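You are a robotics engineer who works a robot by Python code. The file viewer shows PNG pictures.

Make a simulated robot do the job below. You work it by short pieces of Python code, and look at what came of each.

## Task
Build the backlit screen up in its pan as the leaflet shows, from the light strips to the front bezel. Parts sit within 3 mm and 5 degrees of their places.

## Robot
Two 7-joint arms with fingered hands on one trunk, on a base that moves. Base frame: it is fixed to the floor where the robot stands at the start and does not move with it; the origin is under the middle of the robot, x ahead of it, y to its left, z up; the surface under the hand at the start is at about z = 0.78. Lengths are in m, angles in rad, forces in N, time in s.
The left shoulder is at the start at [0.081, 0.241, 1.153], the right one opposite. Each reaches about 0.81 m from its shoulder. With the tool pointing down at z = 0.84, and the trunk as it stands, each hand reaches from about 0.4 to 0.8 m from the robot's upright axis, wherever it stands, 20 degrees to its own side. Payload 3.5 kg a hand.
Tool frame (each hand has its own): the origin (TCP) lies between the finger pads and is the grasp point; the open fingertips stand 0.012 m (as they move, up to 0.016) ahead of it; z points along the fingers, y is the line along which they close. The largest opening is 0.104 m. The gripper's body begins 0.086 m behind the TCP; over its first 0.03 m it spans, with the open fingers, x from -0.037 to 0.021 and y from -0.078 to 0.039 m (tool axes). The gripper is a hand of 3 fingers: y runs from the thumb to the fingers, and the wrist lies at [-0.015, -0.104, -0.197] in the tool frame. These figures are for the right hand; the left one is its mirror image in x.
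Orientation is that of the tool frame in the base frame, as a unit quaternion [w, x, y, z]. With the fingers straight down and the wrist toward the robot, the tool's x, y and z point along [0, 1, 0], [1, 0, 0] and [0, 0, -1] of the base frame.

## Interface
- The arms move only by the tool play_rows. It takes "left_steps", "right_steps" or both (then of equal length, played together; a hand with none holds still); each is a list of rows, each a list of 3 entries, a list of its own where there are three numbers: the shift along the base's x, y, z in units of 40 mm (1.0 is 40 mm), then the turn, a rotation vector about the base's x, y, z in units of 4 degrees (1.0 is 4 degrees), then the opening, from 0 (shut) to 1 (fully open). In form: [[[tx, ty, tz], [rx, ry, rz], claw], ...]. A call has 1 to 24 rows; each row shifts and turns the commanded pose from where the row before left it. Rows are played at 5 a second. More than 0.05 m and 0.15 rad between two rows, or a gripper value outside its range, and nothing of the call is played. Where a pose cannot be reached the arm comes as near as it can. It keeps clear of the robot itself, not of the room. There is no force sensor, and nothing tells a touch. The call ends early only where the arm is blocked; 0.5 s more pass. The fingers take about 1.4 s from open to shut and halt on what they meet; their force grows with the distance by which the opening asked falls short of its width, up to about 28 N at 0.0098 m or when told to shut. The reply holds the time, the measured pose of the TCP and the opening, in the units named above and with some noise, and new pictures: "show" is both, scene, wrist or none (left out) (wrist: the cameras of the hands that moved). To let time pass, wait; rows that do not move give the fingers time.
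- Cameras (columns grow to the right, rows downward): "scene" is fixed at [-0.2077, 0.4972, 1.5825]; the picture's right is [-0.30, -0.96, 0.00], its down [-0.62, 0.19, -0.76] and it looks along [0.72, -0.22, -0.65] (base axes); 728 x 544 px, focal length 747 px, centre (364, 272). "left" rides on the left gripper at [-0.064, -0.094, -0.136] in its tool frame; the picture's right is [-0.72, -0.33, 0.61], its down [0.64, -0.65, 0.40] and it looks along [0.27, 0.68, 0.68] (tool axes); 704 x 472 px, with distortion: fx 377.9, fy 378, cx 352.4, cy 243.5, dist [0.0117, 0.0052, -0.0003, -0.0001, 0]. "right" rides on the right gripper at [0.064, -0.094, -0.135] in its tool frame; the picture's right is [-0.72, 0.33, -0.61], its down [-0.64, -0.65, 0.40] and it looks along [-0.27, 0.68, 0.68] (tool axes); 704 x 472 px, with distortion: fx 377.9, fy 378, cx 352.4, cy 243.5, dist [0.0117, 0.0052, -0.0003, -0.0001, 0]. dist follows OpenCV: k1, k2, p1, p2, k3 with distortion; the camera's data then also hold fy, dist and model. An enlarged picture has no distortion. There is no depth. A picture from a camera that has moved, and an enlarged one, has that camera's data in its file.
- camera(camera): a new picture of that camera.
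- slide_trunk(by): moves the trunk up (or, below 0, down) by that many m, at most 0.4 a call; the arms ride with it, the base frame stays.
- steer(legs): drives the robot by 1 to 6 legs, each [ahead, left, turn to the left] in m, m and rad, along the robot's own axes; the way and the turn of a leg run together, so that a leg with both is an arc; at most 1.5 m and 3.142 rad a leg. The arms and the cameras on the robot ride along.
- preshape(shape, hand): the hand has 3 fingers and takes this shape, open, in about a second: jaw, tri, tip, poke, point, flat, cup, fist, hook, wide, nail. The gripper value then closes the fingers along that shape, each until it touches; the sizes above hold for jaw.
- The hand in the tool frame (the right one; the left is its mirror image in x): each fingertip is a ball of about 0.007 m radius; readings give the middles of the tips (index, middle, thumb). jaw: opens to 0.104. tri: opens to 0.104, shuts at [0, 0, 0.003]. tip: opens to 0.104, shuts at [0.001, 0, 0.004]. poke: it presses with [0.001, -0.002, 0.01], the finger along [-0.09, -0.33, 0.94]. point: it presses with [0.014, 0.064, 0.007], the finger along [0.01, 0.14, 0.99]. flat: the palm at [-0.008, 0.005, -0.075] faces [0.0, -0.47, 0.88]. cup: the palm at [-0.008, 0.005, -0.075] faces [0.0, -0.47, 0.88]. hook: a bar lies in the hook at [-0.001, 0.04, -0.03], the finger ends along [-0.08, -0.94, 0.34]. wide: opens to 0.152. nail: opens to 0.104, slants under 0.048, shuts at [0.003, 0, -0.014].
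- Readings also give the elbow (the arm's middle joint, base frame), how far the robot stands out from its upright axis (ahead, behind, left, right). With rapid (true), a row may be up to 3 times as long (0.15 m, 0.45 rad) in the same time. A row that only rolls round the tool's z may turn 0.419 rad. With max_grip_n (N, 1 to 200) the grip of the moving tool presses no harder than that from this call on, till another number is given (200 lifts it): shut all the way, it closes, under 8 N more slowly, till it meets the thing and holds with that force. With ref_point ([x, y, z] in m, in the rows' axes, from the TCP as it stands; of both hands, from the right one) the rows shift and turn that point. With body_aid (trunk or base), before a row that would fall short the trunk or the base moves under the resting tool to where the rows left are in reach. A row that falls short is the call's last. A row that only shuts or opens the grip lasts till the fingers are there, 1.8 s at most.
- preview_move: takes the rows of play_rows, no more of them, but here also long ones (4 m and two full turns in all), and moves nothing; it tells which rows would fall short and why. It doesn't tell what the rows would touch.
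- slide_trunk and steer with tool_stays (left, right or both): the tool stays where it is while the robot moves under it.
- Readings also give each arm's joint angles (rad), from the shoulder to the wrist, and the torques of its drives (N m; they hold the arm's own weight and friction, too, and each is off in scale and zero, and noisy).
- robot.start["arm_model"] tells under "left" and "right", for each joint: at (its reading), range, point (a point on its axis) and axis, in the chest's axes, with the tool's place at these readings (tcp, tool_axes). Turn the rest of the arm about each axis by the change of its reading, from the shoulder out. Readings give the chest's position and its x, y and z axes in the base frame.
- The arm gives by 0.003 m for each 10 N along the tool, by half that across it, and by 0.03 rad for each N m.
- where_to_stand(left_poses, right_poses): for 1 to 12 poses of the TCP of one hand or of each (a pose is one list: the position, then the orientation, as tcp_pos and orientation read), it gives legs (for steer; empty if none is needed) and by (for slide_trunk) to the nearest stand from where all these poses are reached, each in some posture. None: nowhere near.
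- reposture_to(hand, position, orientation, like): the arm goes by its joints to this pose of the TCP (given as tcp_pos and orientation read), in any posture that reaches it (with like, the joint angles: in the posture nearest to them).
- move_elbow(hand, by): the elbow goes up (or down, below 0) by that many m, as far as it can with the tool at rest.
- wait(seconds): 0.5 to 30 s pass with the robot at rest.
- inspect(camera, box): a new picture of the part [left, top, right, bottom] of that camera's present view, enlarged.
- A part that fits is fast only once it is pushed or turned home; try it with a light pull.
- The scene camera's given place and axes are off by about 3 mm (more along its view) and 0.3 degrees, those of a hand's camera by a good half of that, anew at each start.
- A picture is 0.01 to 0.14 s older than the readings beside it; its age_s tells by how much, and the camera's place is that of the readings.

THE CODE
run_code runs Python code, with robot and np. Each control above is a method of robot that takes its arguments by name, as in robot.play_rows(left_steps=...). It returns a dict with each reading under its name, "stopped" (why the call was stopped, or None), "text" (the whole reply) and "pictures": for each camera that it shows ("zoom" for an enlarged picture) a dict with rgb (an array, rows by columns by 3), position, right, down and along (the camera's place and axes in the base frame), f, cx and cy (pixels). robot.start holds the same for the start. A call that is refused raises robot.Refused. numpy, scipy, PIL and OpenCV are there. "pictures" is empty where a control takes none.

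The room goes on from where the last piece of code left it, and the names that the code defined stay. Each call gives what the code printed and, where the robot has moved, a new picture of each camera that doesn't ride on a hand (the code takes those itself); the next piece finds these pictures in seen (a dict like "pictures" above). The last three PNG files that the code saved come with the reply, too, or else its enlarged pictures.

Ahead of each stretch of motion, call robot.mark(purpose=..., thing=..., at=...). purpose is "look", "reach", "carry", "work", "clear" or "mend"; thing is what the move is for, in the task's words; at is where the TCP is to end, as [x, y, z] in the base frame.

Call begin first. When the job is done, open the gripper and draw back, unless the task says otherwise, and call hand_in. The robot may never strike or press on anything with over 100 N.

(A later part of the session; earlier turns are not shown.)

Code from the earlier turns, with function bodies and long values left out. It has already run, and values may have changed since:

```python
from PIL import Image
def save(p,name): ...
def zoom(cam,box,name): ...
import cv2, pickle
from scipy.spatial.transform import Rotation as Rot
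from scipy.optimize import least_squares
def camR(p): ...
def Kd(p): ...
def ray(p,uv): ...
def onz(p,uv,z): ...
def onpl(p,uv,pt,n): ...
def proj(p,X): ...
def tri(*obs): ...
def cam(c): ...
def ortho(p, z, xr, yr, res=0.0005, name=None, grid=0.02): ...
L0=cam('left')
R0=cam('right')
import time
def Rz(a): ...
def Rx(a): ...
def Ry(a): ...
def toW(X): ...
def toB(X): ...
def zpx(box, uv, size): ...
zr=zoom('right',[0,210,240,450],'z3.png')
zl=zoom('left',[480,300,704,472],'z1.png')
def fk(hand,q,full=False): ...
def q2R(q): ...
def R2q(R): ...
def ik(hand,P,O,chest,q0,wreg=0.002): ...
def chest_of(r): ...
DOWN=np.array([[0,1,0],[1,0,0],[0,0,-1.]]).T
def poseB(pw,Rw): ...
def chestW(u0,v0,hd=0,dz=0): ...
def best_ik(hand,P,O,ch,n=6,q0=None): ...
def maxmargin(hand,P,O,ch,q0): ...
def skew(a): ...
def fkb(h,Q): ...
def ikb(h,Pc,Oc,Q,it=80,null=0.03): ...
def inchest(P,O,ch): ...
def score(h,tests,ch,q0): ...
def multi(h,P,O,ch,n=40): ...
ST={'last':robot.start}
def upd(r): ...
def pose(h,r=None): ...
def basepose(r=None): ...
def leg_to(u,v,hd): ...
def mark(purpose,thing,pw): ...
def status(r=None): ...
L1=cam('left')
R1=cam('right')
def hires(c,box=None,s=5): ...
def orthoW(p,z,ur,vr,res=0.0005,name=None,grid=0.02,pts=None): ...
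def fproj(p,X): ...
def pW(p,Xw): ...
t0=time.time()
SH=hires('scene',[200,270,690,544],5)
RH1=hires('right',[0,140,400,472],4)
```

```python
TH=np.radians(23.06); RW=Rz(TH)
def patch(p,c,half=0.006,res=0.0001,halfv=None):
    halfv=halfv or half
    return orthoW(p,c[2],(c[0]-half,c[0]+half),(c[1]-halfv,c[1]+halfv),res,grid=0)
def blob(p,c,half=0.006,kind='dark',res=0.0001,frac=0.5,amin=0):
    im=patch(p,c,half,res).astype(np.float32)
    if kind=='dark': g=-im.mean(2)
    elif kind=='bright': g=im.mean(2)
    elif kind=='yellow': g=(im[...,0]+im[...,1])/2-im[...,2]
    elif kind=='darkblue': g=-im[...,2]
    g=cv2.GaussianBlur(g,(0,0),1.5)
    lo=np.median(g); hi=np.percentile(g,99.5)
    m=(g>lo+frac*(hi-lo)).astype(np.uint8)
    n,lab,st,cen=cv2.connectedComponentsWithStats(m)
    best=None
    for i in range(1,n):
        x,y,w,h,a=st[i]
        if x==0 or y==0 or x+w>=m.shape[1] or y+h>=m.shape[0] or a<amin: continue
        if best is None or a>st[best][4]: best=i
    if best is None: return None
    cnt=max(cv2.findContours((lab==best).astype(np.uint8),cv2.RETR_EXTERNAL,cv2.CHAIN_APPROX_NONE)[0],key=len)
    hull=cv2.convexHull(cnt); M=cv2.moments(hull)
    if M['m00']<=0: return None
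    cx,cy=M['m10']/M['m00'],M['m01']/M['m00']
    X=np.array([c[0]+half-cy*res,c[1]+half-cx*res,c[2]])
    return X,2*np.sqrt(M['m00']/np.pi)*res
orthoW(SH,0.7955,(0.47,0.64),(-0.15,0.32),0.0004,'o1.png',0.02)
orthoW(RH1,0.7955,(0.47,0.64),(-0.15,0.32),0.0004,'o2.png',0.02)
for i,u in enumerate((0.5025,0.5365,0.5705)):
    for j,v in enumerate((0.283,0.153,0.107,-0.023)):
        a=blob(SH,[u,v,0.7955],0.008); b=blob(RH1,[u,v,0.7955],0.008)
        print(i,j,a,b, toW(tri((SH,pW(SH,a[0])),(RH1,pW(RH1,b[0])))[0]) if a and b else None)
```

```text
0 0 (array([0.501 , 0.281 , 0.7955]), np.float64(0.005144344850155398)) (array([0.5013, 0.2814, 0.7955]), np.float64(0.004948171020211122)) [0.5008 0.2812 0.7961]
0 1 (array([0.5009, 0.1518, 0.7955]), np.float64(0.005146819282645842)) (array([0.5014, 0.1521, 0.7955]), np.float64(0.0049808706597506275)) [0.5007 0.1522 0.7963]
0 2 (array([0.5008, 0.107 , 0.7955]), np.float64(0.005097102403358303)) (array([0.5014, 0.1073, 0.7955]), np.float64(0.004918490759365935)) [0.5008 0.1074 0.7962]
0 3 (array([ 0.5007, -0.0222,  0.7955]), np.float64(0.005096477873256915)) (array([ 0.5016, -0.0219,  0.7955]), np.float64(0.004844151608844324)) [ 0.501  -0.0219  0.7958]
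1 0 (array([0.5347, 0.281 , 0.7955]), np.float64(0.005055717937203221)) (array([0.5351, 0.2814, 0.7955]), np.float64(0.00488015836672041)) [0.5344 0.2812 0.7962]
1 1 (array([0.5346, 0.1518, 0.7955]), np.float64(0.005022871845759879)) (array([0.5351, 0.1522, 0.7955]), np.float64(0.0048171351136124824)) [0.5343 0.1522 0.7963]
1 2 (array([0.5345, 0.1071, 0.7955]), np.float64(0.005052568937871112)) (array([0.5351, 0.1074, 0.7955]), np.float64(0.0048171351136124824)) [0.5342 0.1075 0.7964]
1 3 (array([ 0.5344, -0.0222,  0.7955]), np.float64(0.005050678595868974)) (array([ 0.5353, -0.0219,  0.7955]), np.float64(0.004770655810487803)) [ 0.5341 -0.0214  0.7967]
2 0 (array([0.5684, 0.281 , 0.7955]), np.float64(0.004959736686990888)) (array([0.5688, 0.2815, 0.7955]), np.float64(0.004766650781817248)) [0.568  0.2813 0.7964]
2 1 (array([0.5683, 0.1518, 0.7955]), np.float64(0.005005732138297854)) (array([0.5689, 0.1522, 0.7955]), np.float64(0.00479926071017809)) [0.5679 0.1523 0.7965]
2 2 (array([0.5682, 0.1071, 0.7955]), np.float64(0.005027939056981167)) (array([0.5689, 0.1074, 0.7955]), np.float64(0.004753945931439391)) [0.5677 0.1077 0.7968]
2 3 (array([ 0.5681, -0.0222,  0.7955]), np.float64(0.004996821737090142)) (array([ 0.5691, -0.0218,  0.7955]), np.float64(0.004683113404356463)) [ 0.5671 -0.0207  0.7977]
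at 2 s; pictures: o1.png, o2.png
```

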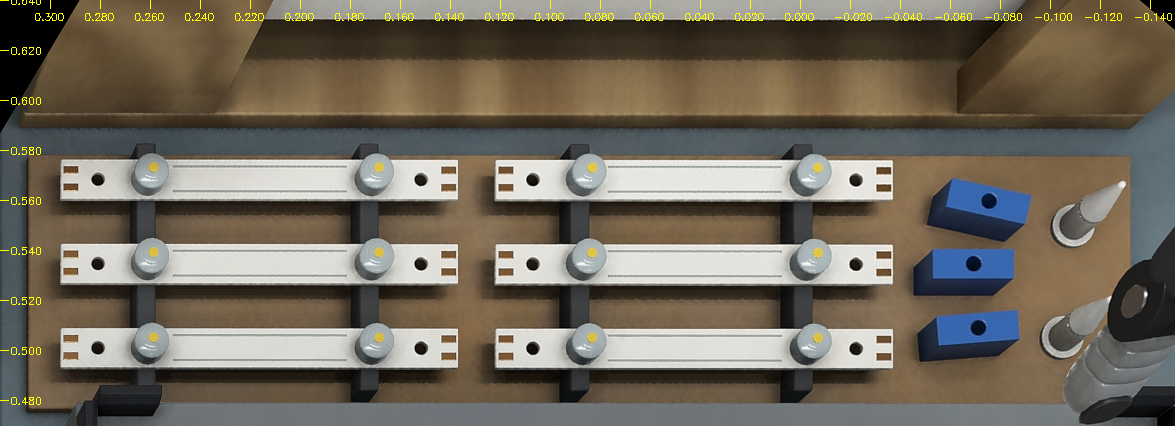

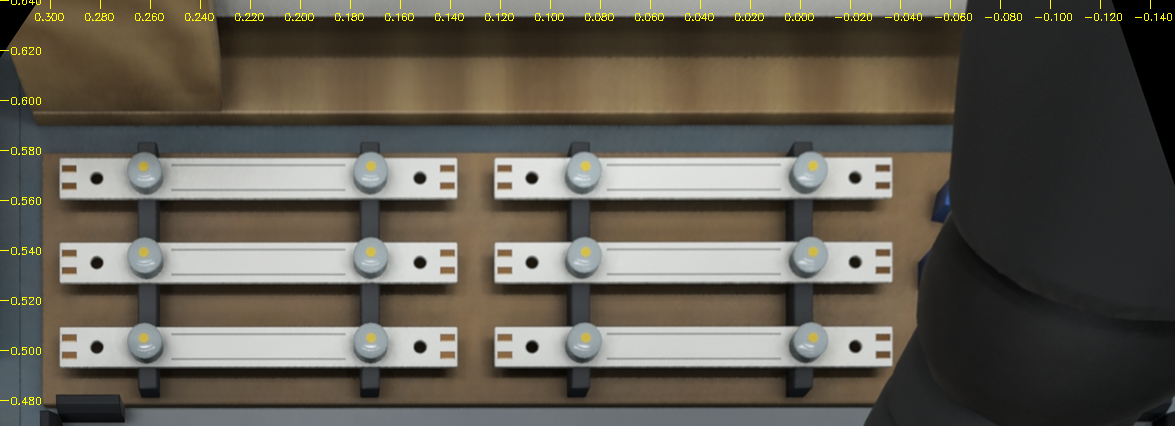

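```python
LH1=hires('left',[500,0,704,180],4)
VIEWS={}  # name -> dict(pic, cam)
OBS=[]    # (view, point name, uv)
PTS={}
def addview(n,p,c): VIEWS[n]=dict(p=p,cam=c)
addview('S',SH,'scene'); addview('R1',RH1,'right'); addview('L1',LH1,'left'); addview('R0',zr,'right'); addview('L0',zl,'left'); addview('L0r',L0,'left')
su=(0.501,0.5348,0.5685)
for i,u in enumerate(su):
    for j,v in enumerate((0.2812,0.152,0.1072,-0.022)): PTS['h%d%d'%(i,j)]=np.array([u,v,0.7955])
    for j,v in enumerate((0.2615,0.1715,0.0875,-0.0025)): PTS['led%d%d'%(i,j)]=np.array([u,v,0.8015])
pu=(0.2755,0.3402,0.405)
for i,u in enumerate(pu):
    for j,v in enumerate((0.238,0.1085,0.055,-0.0745)): PTS['p%d%d'%(i,j)]=np.array([u,v,0.789])
    PTS['c%d'%i]=np.array([u,0.0817,0.794])
PTS['k0']=np.array([0.3725,0.1735,0.797]); PTS['k1']=np.array([0.308,-0.010,0.797])
def inside(p,X,m=15):
    Xc=camR(p)@(toB(X)-np.array(p['position']))
    if Xc[2]<0.02: return False
    uv=pW(p,X); H,Wd=p['rgb'].shape[:2]; return m<uv[0]<Wd-m and m<uv[1]<H-m
def sheet(items,name,n=12,sz=80):
    rows=(len(items)+n-1)//n; im=np.zeros((rows*sz,n*sz,3),np.uint8)
    for k,(lab,pa) in enumerate(items):
        t=cv2.resize(pa,(sz,sz),interpolation=cv2.INTER_AREA).copy(); cv2.drawMarker(t,(sz//2,sz//2),(255,0,0),cv2.MARKER_CROSS,7,1); cv2.putText(t,lab,(1,10),0,0.35,(255,255,0),1)
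        im[k//n*sz:(k//n+1)*sz,k%n*sz:(k%n+1)*sz]=t
    Image.fromarray(im).save(name)
def detect(p,names,half=0.007):
    out={}
    for n in names:
        X=PTS[n]
        if not inside(p,X): continue
        kind='dark' if n[0]=='h' else 'yellow' if n[0]=='l' else 'bright'
        b=blob(p,X,half,kind,frac=0.5 if kind!='bright' else 0.7)
        if b is not None: out[n]=b
    return out
items=[];DET={}
for vn in VIEWS:
    p=VIEWS[vn]['p']; d=detect(p,PTS); DET[vn]=d
    for n,b in d.items(): items.append((vn+' '+n,patch(p,b[0],0.006)))
sheet(items,'o1.png',14); print(len(items))
```

```text
80
at 2 s; pictures: o1.png
```

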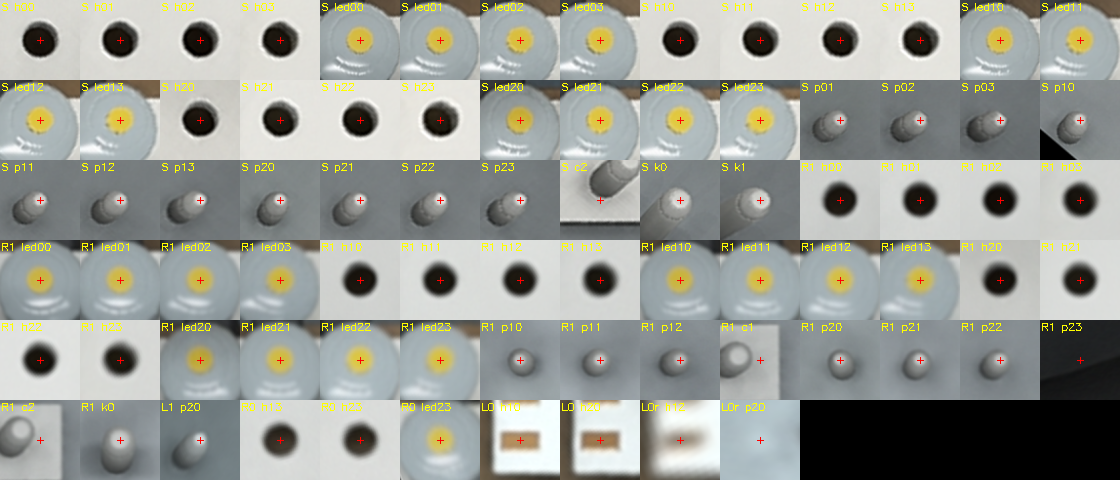

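```python
a=orthoW(LH1,0.7955,(0.38,0.60),(0.05,0.32),0.0005,None,0.02,pts=[PTS[k] for k in PTS if k[0]=='h'])
b=orthoW(L0,0.7955,(0.38,0.60),(-0.1,0.32),0.0005,None,0.02,pts=[PTS[k] for k in PTS if k[0]=='h'])
Image.fromarray(np.hstack([a,b])).save('o1.png')
for r_,p_,h_ in [(robot.start,L0,'left'),(ST['last'],L1,'left'),(robot.start,R0,'right'),(ST['last'],R1,'right')]:
    Rt=q2R(r_[h_+'_orientation']); print(h_,Rt.T@(p_['position']-np.array(r_[h_+'_tcp_pos']))); print(camR(p_)@Rt)
```

```text
left [-0.0641 -0.0919 -0.1357]
[[-0.7206 -0.3277  0.611 ]
 [ 0.6402 -0.6528  0.405 ]
 [ 0.2661  0.683   0.6802]]
left [-0.0648 -0.093  -0.1348]
[[-0.7187 -0.3278  0.6132]
 [ 0.6421 -0.6512  0.4044]
 [ 0.2667  0.6844  0.6785]]
right [ 0.0655 -0.0956 -0.1341]
[[-0.7188  0.3272 -0.6134]
 [-0.641  -0.6535  0.4026]
 [-0.2692  0.6825  0.6795]]
right [ 0.0652 -0.093  -0.1337]
[[-0.7195  0.3267 -0.6129]
 [-0.6407 -0.6527  0.4043]
 [-0.2679  0.6836  0.6789]]
at 2 s; pictures: o1.png
```

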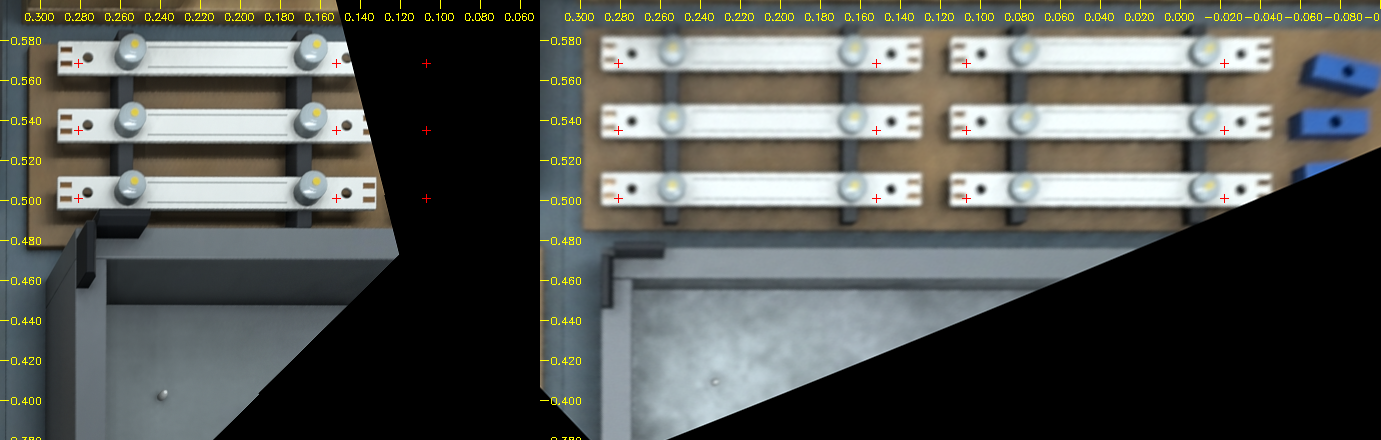

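```python
def detect(p,names,half=0.006,off=(0,0)):
    out={}
    for n in names:
        X=PTS[n]+np.array([off[0],off[1],0])
        if not inside(p,X): continue
        kind='dark' if n[0]=='h' else 'yellow' if n[0]=='l' else 'bright'
        b=blob(p,X,half,kind,frac=0.5 if kind!='bright' else 0.7)
        if b is not None: out[n]=b
    return out
names=[n for n in PTS if n[0]!='c']
DET['L1']=detect(LH1,names,off=(0.0025,-0.005)); DET['L0']=detect(zl,names,off=(0.0045,-0.007)); DET['L0r']=detect(L0,[n for n in names if n[0]=='h' and n[2]!='0'],off=(0.0045,-0.0075)); DET['R0']=detect(zr,names,off=(0,0))
items=[]
for vn in ('L1','L0','L0r','R0'):
    p=VIEWS[vn]['p']
    for n,b in DET[vn].items(): items.append((vn+' '+n,patch(p,b[0],0.006)))
sheet(items,'o1.png',14)
r=robot.camera(camera='left'); print(r.keys())
def rel(a,b): return camR(a)@(b['position']-a['position']), np.degrees(Rot.from_matrix(camR(a)@camR(b).T).as_rotvec())
print(rel(L0,R0),rel(L1,R1))
```

```text
dict_keys(['stopped', 'text', 'taken', 'pictures'])
(array([ 0.1886, -0.3017,  0.0592]), array([ -0.1092,  33.9097, -81.2568])) (array([ 0.1868, -0.3044,  0.0613]), array([ -0.0271,  33.8674, -81.2654]))
at 2 s; pictures: o1.png
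```

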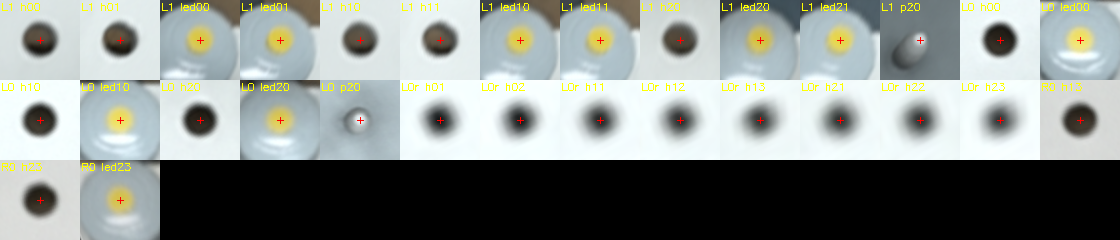

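```python
def tcpB(r,h): return np.array(r[h+'_tcp_pos']),q2R(r[h+'_orientation'])
for vn,r_ in [('R1',ST['last']),('L1',ST['last']),('R0',robot.start),('L0',robot.start),('L0r',robot.start)]:
    VIEWS[vn]['tcp']=tcpB(r_,VIEWS[vn]['cam'])
VIEWS['L0r']['same']='L0'
def norm_uv(p,uv):
    K,d=Kd(p); return cv2.undistortPoints(np.array([[uv]],float),K,d)[0,0]
OBS=[]
def addobs(vn,det,skip=()):
    p=VIEWS[vn]['p']
    for n,b in det.items():
        if n in skip or n[0]=='c': continue
        s=(0.12 if VIEWS[vn]['cam']=='scene' else 0.1)*(2 if 'dist' in p else 1)*(1.5 if n[0] in 'pk' else 1)
        OBS.append((VIEWS[vn].get('same',vn),n,norm_uv(p,pW(p,b[0])),s/(747 if VIEWS[vn]['cam']=='scene' else 378)))
for vn in VIEWS: addobs(vn,DET[vn],skip=('p23',) if vn=='R1' else ())
# nominal mounts (camera in tool frame)
MOUNT0={'right':(np.array([0.0645,-0.094,-0.1345]),camR(R1)@q2R(ST['last']['right_orientation'])),'left':(np.array([-0.0642,-0.0935,-0.1357]),camR(L1)@q2R(ST['last']['left_orientation']))}
from scipy.sparse import lil_matrix
def BA(verbose=True,fixed_struct=True):
    vns=[v for v in VIEWS if 'same' not in VIEWS[v] and any(o[0]==v for o in OBS)]
    pns=sorted({o[1] for o in OBS})
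    iv={v:12+6*i for i,v in enumerate(vns)}; n0=12+6*len(vns); ip={n:n0+3*i for i,n in enumerate(pns)}
    x0=np.zeros(n0+3*len(pns))
    for n in pns: x0[ip[n]:ip[n]+3]=PTS[n]
    def mounts(x):
        return {h:(MOUNT0[h][0]+x[k:k+3],Rot.from_rotvec(x[k+3:k+6]).as_matrix()@MOUNT0[h][1]) for h,k in (('left',0),('right',6))}
    def vpose(x,v,M):
        d=x[iv[v]:iv[v]+6]; V=VIEWS[v]; dR=Rot.from_rotvec(d[3:]).as_matrix()
        if V['cam']=='scene': return np.array(V['p']['position'])+d[:3], camR(V['p'])@dR.T
        tp,tR=V['tcp']; tp=tp+d[:3]; tR=dR@tR; mp,mR=M[V['cam']]
        return tp+tR@mp, mR@tR.T
    byv={v:[o for o in OBS if o[0]==v] for v in vns}
    def f(x):
        M=mounts(x); out=[]
        for v in vns:
            c,R=vpose(x,v,M); ob=byv[v]
            X=toB(np.array([x[ip[o[1]]:ip[o[1]]+3] for o in ob])); Xc=(X-c)@R.T
            out.append(((Xc[:,:2]/Xc[:,2:]-np.array([o[2] for o in ob]))/np.array([o[3] for o in ob])[:,None]).ravel())
        for v in vns:
            d=x[iv[v]:iv[v]+6]
            out.append(d/np.array([.004]*3+[.005]*3) if VIEWS[v]['cam']=='scene' else d/np.array([.0005]*3+[.001]*3))
        out.append(x[:12]/np.tile([.002]*3+[.005]*3,2))
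        for n in pns: out.append((x[ip[n]:ip[n]+3]-PTS[n])/0.02)
        for pre in ('h','led','p','k'):
            zz=np.array([x[ip[n]+2] for n in pns if n.startswith(pre) and n[len(pre)].isdigit()])
            if len(zz): out.append((zz-zz.mean())/0.00005)
        return np.concatenate(out)
    s=least_squares(f,x0,x_scale=0.001,loss='soft_l1',f_scale=2.5,max_nfev=30)
    x=s.x; M=mounts(x); k=0
    for n in pns: PTS[n]=x[ip[n]:ip[n]+3].copy()
    for v in vns:
        VIEWS[v]['fit']=vpose(x,v,M); m=2*len(byv[v]); e=s.fun[k:k+m]; k+=m
        if verbose: print(v,len(byv[v]),'rms',round(float(np.sqrt((e**2).mean())),2),'max',round(float(np.abs(e).max()),1),'d mm',np.round(x[iv[v]:iv[v]+3]*1e3,2),'deg',np.round(np.degrees(x[iv[v]+3:iv[v]+6]),3))
    if verbose: print('mount d',np.round(x[:3]*1e3,2),np.round(np.degrees(x[3:6]),3),np.round(x[6:9]*1e3,2),np.round(np.degrees(x[9:12]),3))
    ST['mount']=M; ST['scene']=VIEWS['S']['fit']
    return s
s=BA()
for n in sorted(PTS): print(n,PTS[n])
```

```text
S 37 rms 0.1 max 0.3 d mm [-1.78 -1.48  1.25] deg [ 0.009 -0.147 -0.002]
R1 31 rms 0.15 max 0.7 d mm [0.03 0.01 0.06] deg [0.005 0.004 0.003]
L1 12 rms 0.14 max 0.4 d mm [ 0.2  -0.02  0.13] deg [ 0.007 -0.036  0.013]
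R0 3 rms 0.15 max 0.2 d mm [ 0.04 -0.08 -0.05] deg [-0.008 -0.001 -0.007]
L0 15 rms 0.34 max 0.8 d mm [-0.32  0.16 -0.15] deg [ 0.007  0.032 -0.012]
mount d [ 1.08 -2.42  0.22] [0.098 0.054 0.04 ] [-1.3   1.19 -0.03] [ 0.085 -0.139 -0.033]
c0 [0.2755 0.0817 0.794 ]
c1 [0.3402 0.0817 0.794 ]
c2 [0.405  0.0817 0.794 ]
h00 [0.5029 0.2785 0.7947]
h01 [0.5028 0.1487 0.7947]
h02 [0.5028 0.1037 0.7947]
h03 [ 0.5027 -0.0262  0.7947]
h10 [0.5368 0.2785 0.7947]
h11 [0.5367 0.1486 0.7947]
h12 [0.5367 0.1037 0.7947]
h13 [ 0.5366 -0.0263  0.7947]
h20 [0.5707 0.2784 0.7947]
h21 [0.5707 0.1486 0.7947]
h22 [0.5706 0.1036 0.7947]
h23 [ 0.5706 -0.0263  0.7947]
k0 [0.3745 0.1708 0.7973]
k1 [ 0.3095 -0.0129  0.7973]
led00 [0.5029 0.2586 0.8015]
led01 [0.5028 0.1687 0.8015]
led02 [0.5028 0.0838 0.8015]
led03 [ 0.5027 -0.0062  0.8015]
led10 [0.5368 0.2585 0.8015]
led11 [0.5368 0.1687 0.8015]
led12 [0.5367 0.0837 0.8015]
led13 [ 0.5367 -0.0063  0.8015]
led20 [0.5708 0.2585 0.8015]
led21 [0.5707 0.1686 0.8015]
led22 [0.5707 0.0837 0.8015]
led23 [ 0.5707 -0.0063  0.8015]
p00 [0.2755 0.238  0.789 ]
p01 [0.2771 0.106  0.7886]
p02 [0.2771 0.052  0.7886]
p03 [ 0.277  -0.0778  0.7886]
p10 [0.3421 0.2357 0.7886]
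p11 [0.342  0.1059 0.7886]
p12 [0.3419 0.052  0.7886]
p13 [ 0.3418 -0.0779  0.7886]
p20 [0.4069 0.2357 0.7886]
p21 [0.4068 0.1059 0.7886]
p22 [0.4068 0.0519 0.7886]
p23 [ 0.4067 -0.0779  0.7886]
at 2 s; pictures: none, as the robot has not moved
```

```python
from scipy.spatial.transform import Slerp
CMD={}; OPEN={'left':1.0,'right':1.0}
for h in ('left','right'): CMD[h]=pose(h)
WMAX=0.104
def dense(start,wps,blend=0.03,n=60):
    P=[start[0]]+[np.array(w[0],float) for w in wps]; Rs=[start[1]]+[w[1] for w in wps]; G=[start[2]]+[w[2] for w in wps]
    m=len(P)-1; sl=Slerp(np.arange(m+1),Rot.from_matrix(np.array(Rs)))
    def at(s):
        i=min(int(s),m-1); f=s-i; return P[i]*(1-f)+P[i+1]*f
    ss=np.linspace(0,m,m*n+1); pos=np.array([at(s) for s in ss])
    for i in range(1,m):
        b=wps[i-1][3] if len(wps[i-1])>3 else blend
        l0=np.linalg.norm(P[i]-P[i-1]); l1=np.linalg.norm(P[i+1]-P[i])
        if b<=0 or l0<1e-6 or l1<1e-6: continue
        f0=min(0.5,b/l0); f1=min(0.5,b/l1); A=at(i-f0); C=at(i+f1)
        for k in np.where((ss>i-f0)&(ss<i+f1))[0]:
            t=0.5*(ss[k]-(i-f0))/f0 if ss[k]<=i else 0.5+0.5*(ss[k]-i)/f1
            pos[k]=(1-t)**2*A+2*t*(1-t)*P[i]+t*t*C
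    return pos,sl(ss),np.interp(ss,np.arange(m+1),G)
def plan(h,wps,v=0.04,w=0.11,N=None,ease=(2,3),start=None):
    start=start or (CMD[h][0],CMD[h][1],OPEN[h])
    pos,rots,g=dense(start,wps)
    d=np.maximum.reduce([np.linalg.norm(np.diff(pos,axis=0),axis=1)/v,(rots[1:]*rots[:-1].inv()).magnitude()/w,np.abs(np.diff(g))/0.14,np.full(len(g)-1,1e-6)])
    L=np.r_[0,np.cumsum(d)]
    if N is None: N=max(1,int(np.ceil(L[-1]+(ease[0]+ease[1])/2*min(1,L[-1]/2))))
    sp=np.array([min(1,(k+1)/(ease[0]+1),(N-k)/(ease[1]+1)) for k in range(N)]); c=np.cumsum(sp)/sp.sum()*L[-1]
    idx=np.interp(c,L,np.arange(len(L)))
    sl=Slerp(np.arange(len(L)),rots); Rr=sl(idx).as_matrix()
    return [(np.array([np.interp(i,np.arange(len(L)),pos[:,k]) for k in range(3)]),Rr[j],float(np.interp(i,np.arange(len(L)),g))) for j,i in enumerate(idx)]
def rows_of(h,traj,start=None):
    p,R=start or CMD[h]; rows=[]
    for q,O,g in traj:
        rows.append([[float(x) for x in toB(q-p)/0.04],[float(x) for x in np.degrees(RW@Rot.from_matrix(O@R.T).as_rotvec())/4],float(np.clip(g,0,1))]); p,R=q,O
    return rows
def play(trajs,**kw):
    n=max(len(t) for t in trajs.values()); trajs={h:t+[t[-1]]*(n-len(t)) for h,t in trajs.items()}
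    nch=int(np.ceil(n/24)); sz=int(np.ceil(n/nch))
    for k in range(0,n,sz):
        args={h+'_steps':rows_of(h,t[k:k+sz]) for h,t in trajs.items()}
        r=upd(robot.play_rows(**args,**kw))
        for h,t in trajs.items():
            q,O,g=t[min(n,k+sz)-1]; CMD[h]=(q.copy(),O.copy()); OPEN[h]=g
        if r.get('stopped'):
            print(r['text']); break
    for h in trajs: report(h)
    return r
def report(h):
    r=ST['last']; p,O=pose(h)
    print(h,'t=%.1f'%r['time'],'pos',p,'err mm',np.round((p-CMD[h][0])*1e3,1),'deg',np.round(np.degrees(Rot.from_matrix(O@CMD[h][1].T).as_rotvec()),2),'w',r[h+'_grip_width'],'q',np.round(r[h+'_joint angles'],2))
def go(h,wps,v=0.04,w=0.11,N=None,ease=(2,3),**kw): return play({h:plan(h,wps,v,w,N,ease)},**kw)
def prev(trajs):
    out=robot.preview_move(**{h+'_steps':rows_of(h,t) for h,t in trajs.items()}); print(out['text']); return out
def G(wd): return wd/WMAX
tr=plan('right',[([0.46,0.045,0.93],DOWN,G(0.03)),([0.5028,0.0388,0.86],DOWN,G(0.021))])
print(len(tr)); prev({'right':tr})
mark('reach','light strip',[0.5028,0.0388,0.787])
r=play({'right':tr}); print(r['text'])
```

```text
10
every row is in reach
right fingertips at the last pose, as now bent (base frame): [[0.5, 0.261, 0.857], [0.507, 0.246, 0.856], [0.394, 0.209, 0.858]]
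right t=4.4 pos [0.5032 0.0377 0.8601] err mm [ 0.4 -1.1  0.1] deg [-0.22  0.13 -0.06] w 0.0205 q [ 1.58  0.28 -1.64  1.33 -2.31  1.15 -1.91]
time: 4.4
left_tcp_pos: [-0.0452, 0.5984, 1.1263]
left_orientation: [0.0, 0.556, 0.831, 0.0]
left_grip_width: 0.1036
left_shape: jaw
left_fingertips: [[-0.0062, 0.0585, 0.0029], [0.0115, 0.0591, 0.0036], [0.0, -0.0585, 0.0011]]
left_joint angles: [0.093, 1.241, 1.121, 2.135, 1.552, -2.009, 0.291]
left_joint torques: [3.29, 10.0, 3.47, -0.41, -0.12, 0.54, 0.04]
left_elbow: [-0.2828, 0.5658, 1.0802]
right_tcp_pos: [0.4482, 0.2318, 0.8601]
right_orientation: [0.001, 0.552, 0.834, -0.002]
right_grip_width: 0.0205
right_shape: jaw
right_fingertips: [[0.006, 0.0173, 0.0043], [-0.0108, 0.0177, 0.0041], [-0.0002, -0.0175, 0.0039]]
right_joint angles: [1.578, 0.276, -1.641, 1.328, -2.309, 1.148, -1.906]
right_joint torques: [14.73, -0.14, 5.67, 0.97, -0.49, -0.24, 0.04]
right_elbow: [0.3002, -0.0927, 1.0991]
right joints allow a turn about the tool's z of: [1.047, -0.698]
trunk travel left (down, up): [-0.25, 0.504]
robot x, y, heading: [-0.16, 0.0404, 0.393]
stands out: [0.693, 0.24, 0.596, 0.361]
chest position: [-0.1022, 0.0593, 1.1576]
chest axes: [[0.9107, 0.3764, -0.1705], [-0.3819, 0.9242, 0.0], [0.1575, 0.0651, 0.9854]]
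at 4 s; pictures: scene
```

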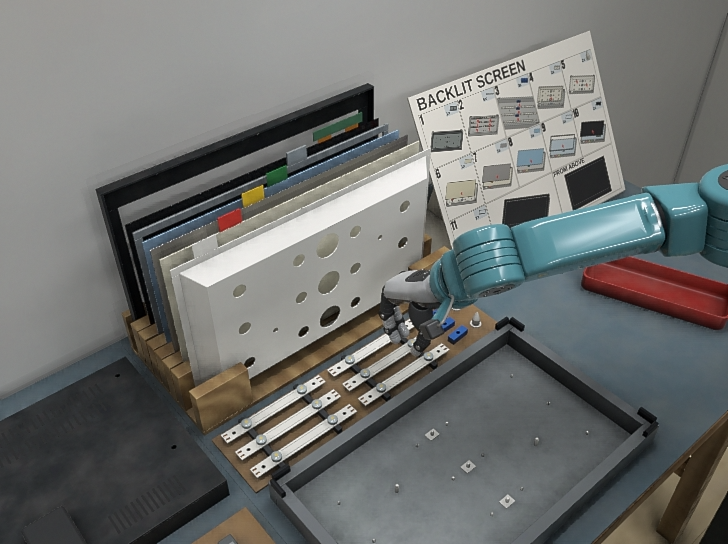

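```python
zf=zoom('scene',[365,260,485,370],'z1.png')
R2=hires('right',None,3); save(cam('right'),'r.png')
p=zoom('scene',[490,100,620,235],'z2.png')
```

```text
at 4 s; pictures: z1.png, r.png, z2.png
```

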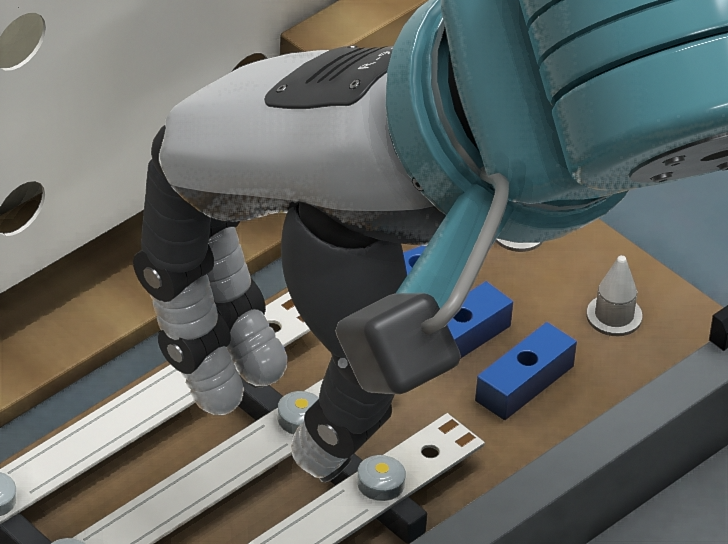

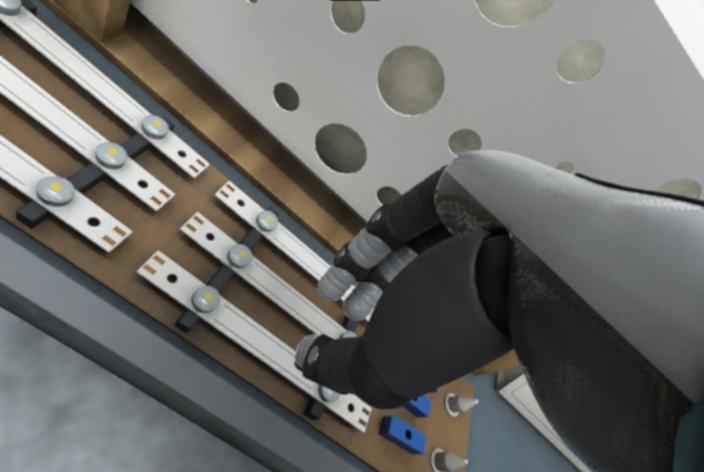

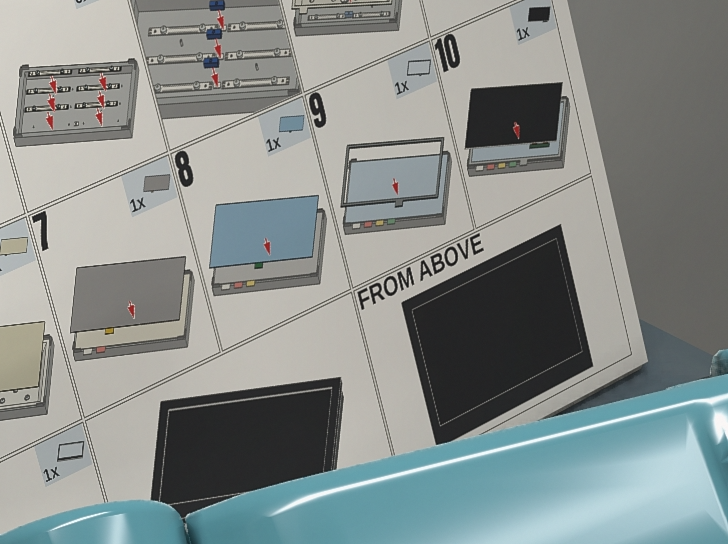

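```python
def withpose(p,fit):
    q=dict(p); q['position']=fit[0]; q['right'],q['down'],q['along']=fit[1]; return q
def fixS(p): return withpose(p,ST['scene'])
def fixH(p,h,r=None):
    tp,tR=tcpB(r or ST['last'],h); mp,mR=ST['mount'][h]; return withpose(p,(tp+tR@mp,mR@tR.T))
def planeimg(p,o,ex,ey,xr,yr,res=0.0002,grid=0.01,name=None,pts=None):
    # o, ex (right), ey (up) in W
    xs=np.arange(xr[0],xr[1],res); ys=np.arange(yr[1],yr[0],-res)
    Yg,Xg=np.meshgrid(ys,xs,indexing='ij')
    P=np.array(o)+Xg.ravel()[:,None]*np.array(ex)+Yg.ravel()[:,None]*np.array(ey)
    uv=fproj(p,toB(P)).reshape(len(ys),len(xs),2).astype(np.float32)
    im=cv2.remap(np.ascontiguousarray(np.asarray(p['rgb']).astype(np.uint8)),uv[...,0],uv[...,1],cv2.INTER_CUBIC)
    if grid:
        ov=im.copy()
        for y in np.arange(np.ceil(yr[0]/grid)*grid,yr[1],grid):
            r=int(round((yr[1]-y)/res)); cv2.line(ov,(0,r),(im.shape[1],r),(255,255,0),1); cv2.putText(im,'%.0f'%(y*1e3),(2,r-2),0,0.35,(255,255,0),1)
        for x in np.arange(np.ceil(xr[0]/grid)*grid,xr[1],grid):
            c=int(round((x-xr[0])/res)); cv2.line(ov,(c,0),(c,im.shape[0]),(255,255,0),1); cv2.putText(im,'%.0f'%(x*1e3),(c+2,12),0,0.35,(255,255,0),1)
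        im=cv2.addWeighted(im,0.8,ov,0.2,0)
    if pts is not None:
        for q in pts: cv2.drawMarker(im,(int(round((q[0]-xr[0])/res)),int(round((yr[1]-q[1])/res))),(255,0,0),cv2.MARKER_CROSS,9,1)
    if name: Image.fromarray(im).save(name)
    return im
p,O=pose('right')
planeimg(fixS(zf),p+[0,0.004,0],[-1,0,0],[0,0,1],(-0.08,0.1),(-0.025,0.12),name='o1.png',pts=[(-0.0173,-0.0043),(0.0175,-0.0039)])
R2f=fixH(R2,'right')
addview('R2',R2f,'right'); VIEWS['R2']['tcp']=tcpB(ST['last'],'right')
d=detect(R2f,[n for n in PTS if n[0]!='c']); items=[(n,patch(R2f,b[0],0.006)) for n,b in d.items()]; sheet(items,'o2.png',14)
for n,b in d.items(): print(n,np.round((b[0]-PTS[n])*1e3,2),round(b[1]*1e3,2))
Image.fromarray(R2['rgb'][650:1416,750:1550]).save('o3.png')
```

```text
h01 [ 0.39 -0.72  0.  ] 5.03
h02 [ 0.49 -0.5   0.  ] 5.06
h03 [ 0.71 -0.63  0.  ] 5.07
led01 [ 0.42 -0.75  0.  ] 3.75
led02 [ 0.55 -0.5   0.  ] 3.76
led03 [-0.79 -0.83  0.  ] 1.48
h11 [ 0.31 -0.68  0.  ] 4.96
h12 [ 0.46 -0.52  0.  ] 4.96
led11 [ 0.33 -0.75  0.  ] 3.75
led12 [ 0.55 -0.48  0.  ] 3.74
led13 [-0.47 -3.21  0.  ] 2.47
h21 [ 0.26 -0.68  0.  ] 4.91
h22 [ 0.39 -0.47  0.  ] 4.9
h23 [-3.78 -1.53  0.  ] 0.45
led21 [ 0.25 -0.74  0.  ] 3.71
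led22 [ 0.5  -0.46  0.  ] 3.68
at 4 s; pictures: o1.png, o2.png, o3.png
```

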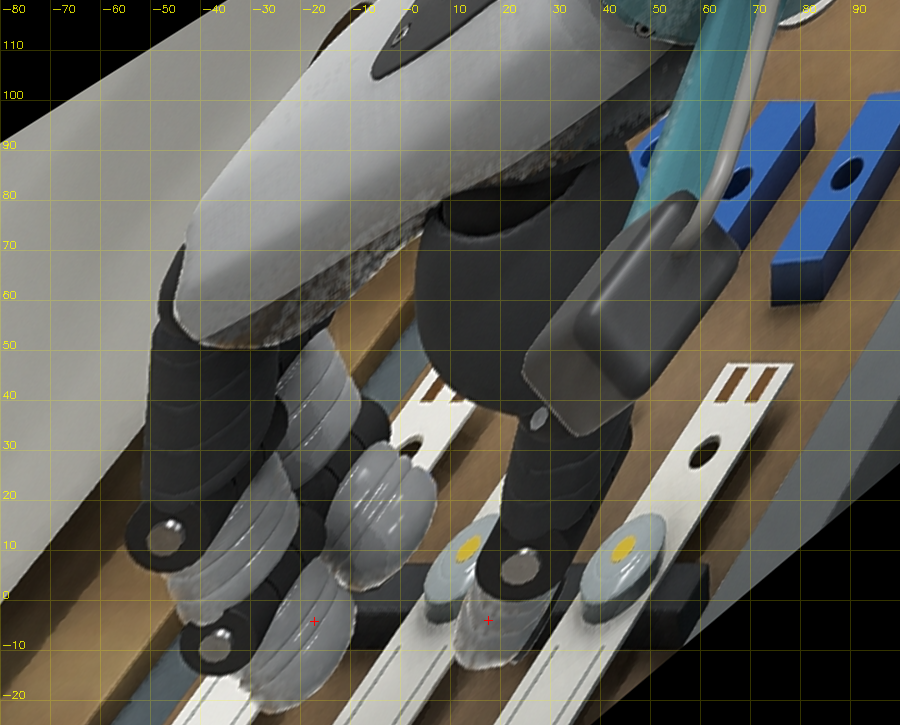

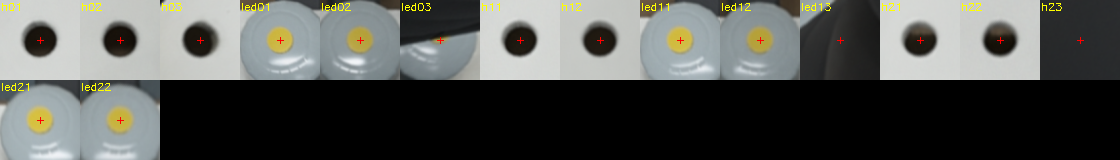

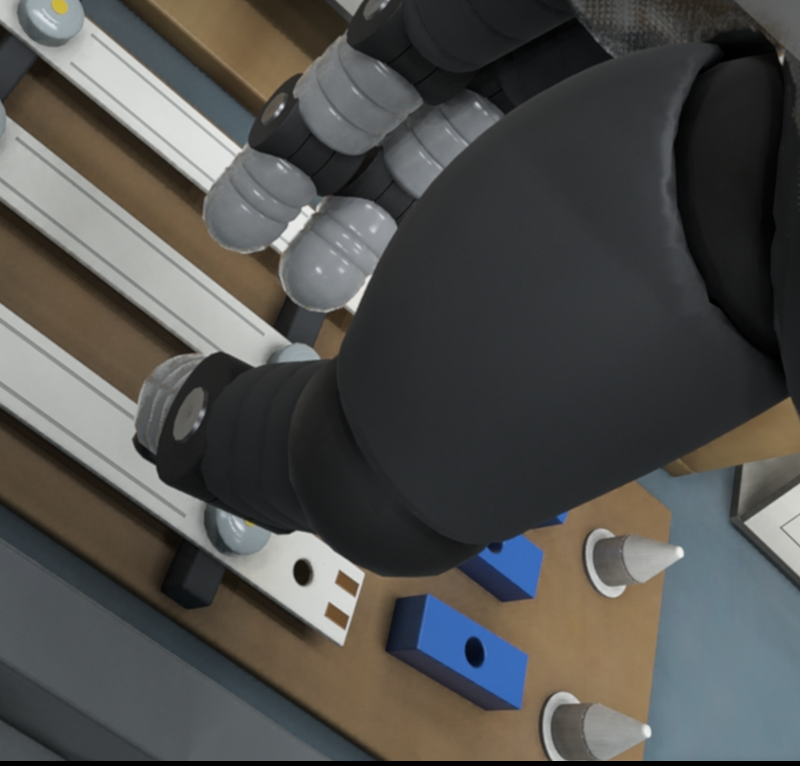

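```python
OBS=[(a,b,c,s*0.4) for a,b,c,s in OBS]
def addobs(vn,det,skip=()):
    p=VIEWS[vn]['p']
    for n,b in det.items():
        if n in skip or n[0]=='c': continue
        s=0.4*(0.12 if VIEWS[vn]['cam']=='scene' else 0.1)*(2 if 'dist' in p else 1)*(1.5 if n[0] in 'pk' else 1)
        OBS.append((VIEWS[vn].get('same',vn),n,norm_uv(p,pW(p,b[0])),s/(747 if VIEWS[vn]['cam']=='scene' else 378)*(2 if VIEWS[vn].get('close') else 1)))
VIEWS['R2']['close']=True
addobs('R2',d,skip=('led03','led13','h23'))
s=BA()
for n in ('h02','h03','h20','p02','p20','p23','k0','k1'): print(n,PTS[n])
R2f=withpose(R2,VIEWS['R2']['fit']); zff=fixS(zf)
p,O=pose('right')
for nm,a,b in [('iDIP',(175,354),(276,106)),('iPIP',(153,277),(374,3)),('tIP',(329,435),(191,412))]:
    X,r=tri((zff,a),(R2f,(b[0]+750,b[1]+650))); print(nm,O.T@(toW(X)-p),r)
im=R2f['rgb'].copy(); im2=np.array(zff['rgb']).copy()
for t in ST['last']['right_fingertips']:
    X=p+O@np.array(t)
    for pic,I in ((R2f,im),(zff,im2)):
        uv=pW(pic,X); dist=np.linalg.norm(toB(X)-pic['position']); cv2.circle(I,(int(uv[0]),int(uv[1])),int(pic['f']*0.007/dist),(255,0,0),1)
Image.fromarray(im[650:1200,800:1300]).save('o3.png'); Image.fromarray(im2).save('o2.png')
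```

```text
S 37 rms 0.22 max 0.6 d mm [-1.41 -0.98  1.73] deg [ 0.049 -0.161 -0.038]
R1 31 rms 0.36 max 1.5 d mm [ 0.28 -0.02  0.18] deg [-0.046 -0.023  0.026]
L1 12 rms 0.26 max 0.6 d mm [ 0.08 -0.07  0.14] deg [ 0.014 -0.051  0.02 ]
R0 3 rms 0.28 max 0.5 d mm [ 0.13 -0.24 -0.27] deg [-0.029 -0.    -0.028]
L0 15 rms 0.93 max 2.4 d mm [-0.14  0.19 -0.15] deg [ 0.006  0.049 -0.02 ]
R2 13 rms 0.41 max 1.0 d mm [-0.37  0.14  0.08] deg [ 0.082  0.037 -0.005]
mount d [ 1.53 -1.59  0.16] [ 0.065  0.069 -0.001] [-1.47  1.87  0.1 ] [ 0.071 -0.113 -0.146]
h02 [0.504  0.1036 0.7943]
h03 [ 0.5038 -0.0264  0.7943]
h20 [0.5722 0.2785 0.7943]
p02 [0.278  0.052  0.7881]
p20 [0.4082 0.2358 0.7881]
p23 [ 0.4077 -0.0781  0.7881]
k0 [0.3757 0.1708 0.7968]
k1 [ 0.3104 -0.013   0.7968]
iDIP [ 0.0167  0.024  -0.0096] [0.0005 0.0005]
iPIP [ 0.0184  0.0316 -0.033 ] [0.0005 0.0005]
tIP [ 0.0099 -0.029  -0.0151] [0.0004 0.0004]
at 4 s; pictures: o3.png, o2.png
```

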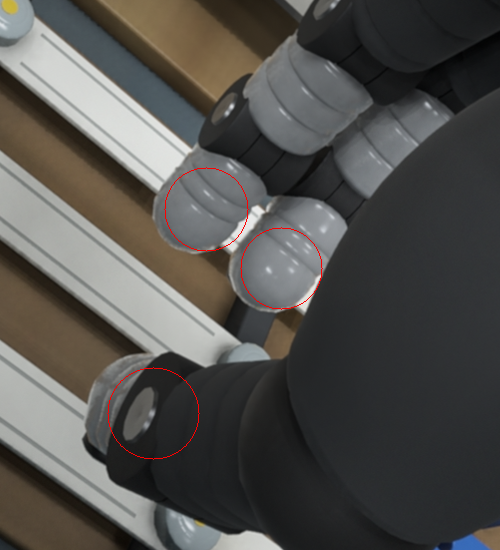

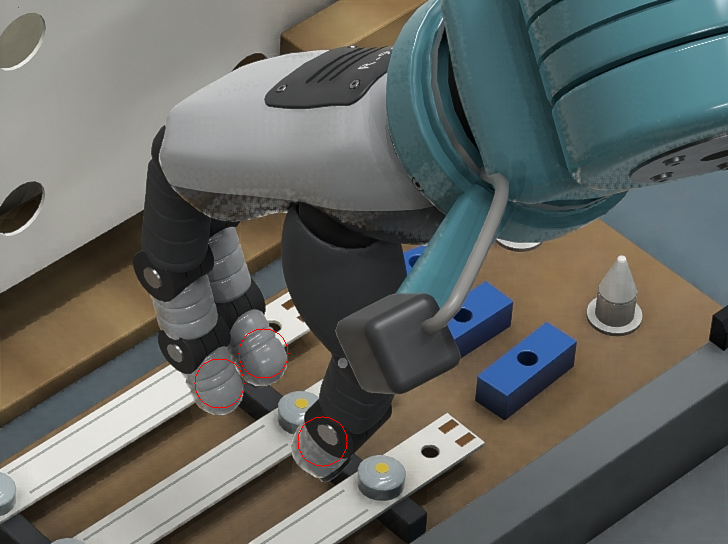

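```python
SHf=fixS(SH); R1f=withpose(RH1,VIEWS['R1']['fit']); L1f=withpose(LH1,VIEWS['L1']['fit']); zlf=withpose(zl,VIEWS['L0']['fit']); zrf=withpose(zr,VIEWS['R0']['fit'])
ims=[orthoW(p_,0.8145,(0.43,0.49),(0.24,0.31),0.00015,None,0.01) for p_ in (SHf,R1f,zlf)]
Image.fromarray(np.hstack(ims)).save('o1.png')
ims=[orthoW(p_,0.7845,(0.39,0.46),(0.04,0.12),0.00015,None,0.01) for p_ in (SHf,R1f)]
Image.fromarray(np.hstack(ims)).save('o2.png')
def prof(p,z,v,ur,res=0.0001,hw=0.004):
    im=orthoW(p,z,ur,(v-hw,v+hw),res,grid=0).astype(float).mean((1,2)); us=np.arange(ur[1],ur[0],-res)[:len(im)]
    g=np.gradient(cv2.GaussianBlur(im[:,None],(0,0),2)[:,0]); from scipy.signal import find_peaks
    k,_=find_peaks(np.abs(g),height=0.5,distance=8); return [(round(float(us[i]),4),round(float(g[i]),1)) for i in k]
for nm,p_ in (('S',SHf),('R1',R1f),('L0',zlf),('R2',R2f)):
    for z in (0.8145,0.783): print(nm,z,prof(p_,z,0.22 if nm!='R2' else 0.1,(0.44,0.49)))
```

```text
S 0.8145 [(0.4871, -12.6), (0.4862, 11.2), (0.4838, -24.8), (0.4829, -10.4), (0.4816, 1.8), (0.4791, 1.7), (0.4777, 5.8), (0.4762, 1.1), (0.47, 3.4), (0.4563, 1.9), (0.4551, -6.4)]
S 0.783 [(0.4886, 3.5), (0.4749, 2.5), (0.4736, -6.9), (0.4561, 12.1)]
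R1 0.8145 [(0.4895, -7.5), (0.4886, 7.1), (0.4861, -17.2), (0.4846, 0.6), (0.4816, 4.6), (0.4802, 0.9), (0.4718, -4.3), (0.4702, 9.7), (0.4566, 0.9), (0.4554, -6.5), (0.4442, -0.9), (0.4433, 10.8)]
R1 0.783 [(0.4867, -4.1), (0.485, 9.2), (0.4703, 0.9), (0.469, -6.0), (0.457, -0.8), (0.456, 10.6)]
L0 0.8145 [(0.4884, 4.3), (0.4871, 1.1), (0.4851, 0.5), (0.4787, -6.1), (0.4779, 3.5), (0.4765, 0.7), (0.4698, 6.5), (0.4556, -6.3), (0.4507, -1.6), (0.4499, 10.8), (0.4488, 0.6)]
L0 0.783 [(0.4865, -5.8), (0.4856, 3.2), (0.484, 0.8), (0.477, 6.1), (0.4618, -6.5), (0.4593, 0.6), (0.4565, -1.6), (0.4557, 9.9), (0.4523, 0.6)]
R2 0.8145 [(0.4876, -17.9), (0.4854, 1.4), (0.4843, 4.8), (0.4753, -5.5), (0.4742, 3.8), (0.472, 0.6), (0.4701, 5.6), (0.456, -5.3), (0.4489, 10.6), (0.4465, 0.6)]
R2 0.783 [(0.4865, -4.9), (0.4852, 3.5), (0.4827, 0.5), (0.4805, 5.5), (0.4797, 3.6), (0.4639, -4.9), (0.4555, 10.1), (0.4527, 0.5)]
at 4 s; pictures: o1.png, o2.png
```

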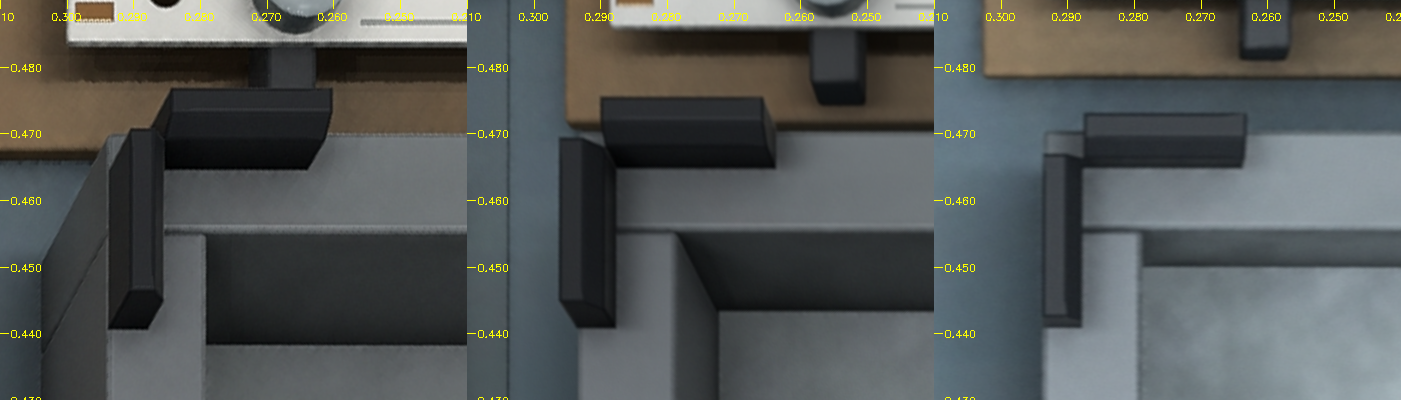

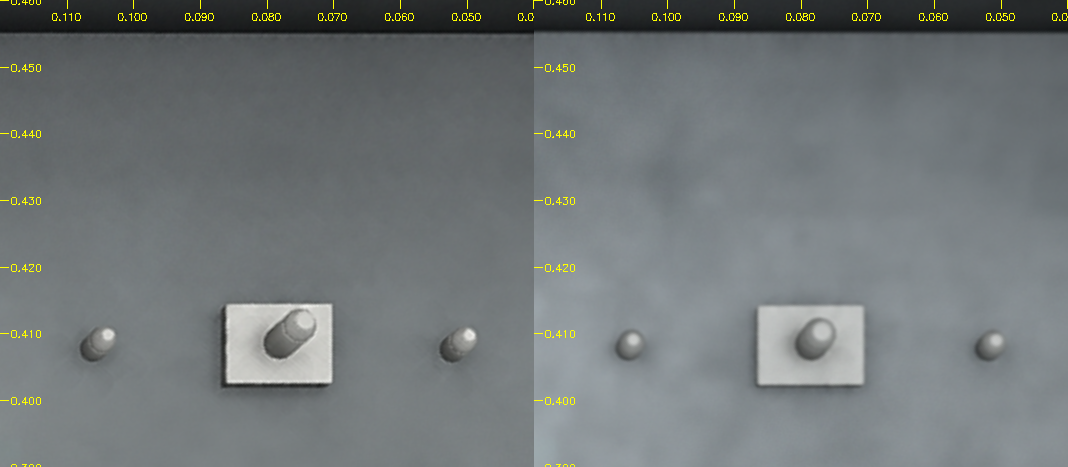

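```python
PC=np.array([0.3430,0.0789]); 
PTS['p00']=PTS['p01']+PTS['p10']-PTS['p11']
for n in sorted(PTS):
    if n[0] in 'pk': print(n,PTS[n],end='; ')
BIAS={'right':np.array([0.0002,-0.0009,0.0002]),'left':np.zeros(3)}
def snapbox(c,box): return robot.inspect(camera=c,box=[int(b) for b in box])['pictures']['zoom']
def pnp(p,h,det,r=None,sp=0.0006,sr=0.0015,verbose=True):
    tp,tR=tcpB(r or ST['last'],h); mp,mR=ST['mount'][h]
    obs=[]
    for pic,dd in (zip(p,det) if isinstance(p,list) else [(p,det)]):
        obs+=[(PTS[n],norm_uv(pic,pW(pic,b[0])),n) for n,b in dd.items()]
    X=toB(np.array([o[0] for o in obs])); U=np.array([o[1] for o in obs])
    def cp(x):
        R=Rot.from_rotvec(x[3:]).as_matrix()@tR; t=tp+x[:3]; return t,R,t+R@mp,mR@R.T
    def f(x):
        t,R,c,Rc=cp(x); Xc=(X-c)@Rc.T
        return np.r_[((Xc[:,:2]/Xc[:,2:]-U)*378/0.12).ravel(),x[:3]/sp,x[3:]/sr]
    s=least_squares(f,np.zeros(6),x_scale=0.001,loss='cauchy',f_scale=3)
    t,R,c,Rc=cp(s.x); e=np.linalg.norm(s.fun[:-6].reshape(-1,2),axis=1)*0.12
    tw,Rw=toW(t),RW.T@R
    if verbose: print('pnp',{o[2]:round(float(x),2) for o,x in zip(obs,e)},'\n  tcp',tw,'vs reading mm',np.round(toW(s.x[:3])*1e3,2),'vs cmd mm',np.round((tw-CMD[h][0])*1e3,2),'rot vs cmd deg',np.round(np.degrees(Rot.from_matrix(Rw@CMD[h][1].T).as_rotvec()),2))
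    return (tw,Rw),(c,Rc)
def tipsdraw(pic,h,tp,rad=0.007):
    I=np.array(pic['rgb']).copy()
    for t in ST['last'][h+'_fingertips']:
        X=tp[0]+tp[1]@np.array(t); uv=pW(pic,X); dist=np.linalg.norm(toB(X)-pic['position']); cv2.circle(I,(int(uv[0]),int(uv[1])),int(pic['f']*rad/dist),(255,0,0),1)
    return I
tgt=np.array([0.538,0.0386,0.812])
mark('reach','light strip',[0.538,0.0386,0.8015])
r=go('right',[(tgt-BIAS['right']+[0,0,0.015],DOWN,G(0.020)),(tgt-BIAS['right'],DOWN,G(0.020))],v=0.025)
pz=fixH(snapbox('right',[0,100,460,410]),'right')
d=detect(pz,['h01','h11','h21','led11','led21','h02','h12','h22','led02','led12','led22']); tp,cf=pnp(pz,'right',d)
Image.fromarray(tipsdraw(withpose(pz,cf),'right',tp)).save('z1.png')
Image.fromarray(tipsdraw(fixS(snapbox('scene',[335,300,455,390])),'right',tp)).save('z2.png')
```

```text
k0 [0.3757 0.1708 0.7968]; k1 [ 0.3104 -0.013   0.7968]; p00 [0.2783 0.236  0.7881]; p01 [0.2781 0.1061 0.7881]; p02 [0.278  0.052  0.7881]; p03 [ 0.2778 -0.0779  0.7881]; p10 [0.3433 0.2359 0.7881]; p11 [0.3431 0.1059 0.7881]; p12 [0.3429 0.0519 0.7881]; p13 [ 0.3427 -0.078   0.7881]; p20 [0.4082 0.2358 0.7881]; p21 [0.408  0.1058 0.7881]; p22 [0.4079 0.0518 0.7881]; p23 [ 0.4077 -0.0781  0.7881]; right t=6.4 pos [0.5398 0.0381 0.8111] err mm [ 2.  -1.4 -0.7] deg [-0.22  0.13 -0.06] w 0.0202 q [ 1.5   0.15 -1.66  1.   -2.3   0.97 -2.03]
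pnp {'h01': 0.07, 'h11': 0.04, 'h21': 0.01, 'led11': 0.08, 'h02': 0.05, 'h12': 0.06, 'h22': 0.06, 'led02': 0.02, 'led12': 0.03, 'led22': 0.06} 
  tcp [0.5388 0.0385 0.812 ] vs reading mm [-0.92  0.42  0.88] vs cmd mm [ 1.04 -0.96  0.18] rot vs cmd deg [-0.19  0.17 -0.1 ]
at 6 s; pictures: scene, z1.png, z2.png
```

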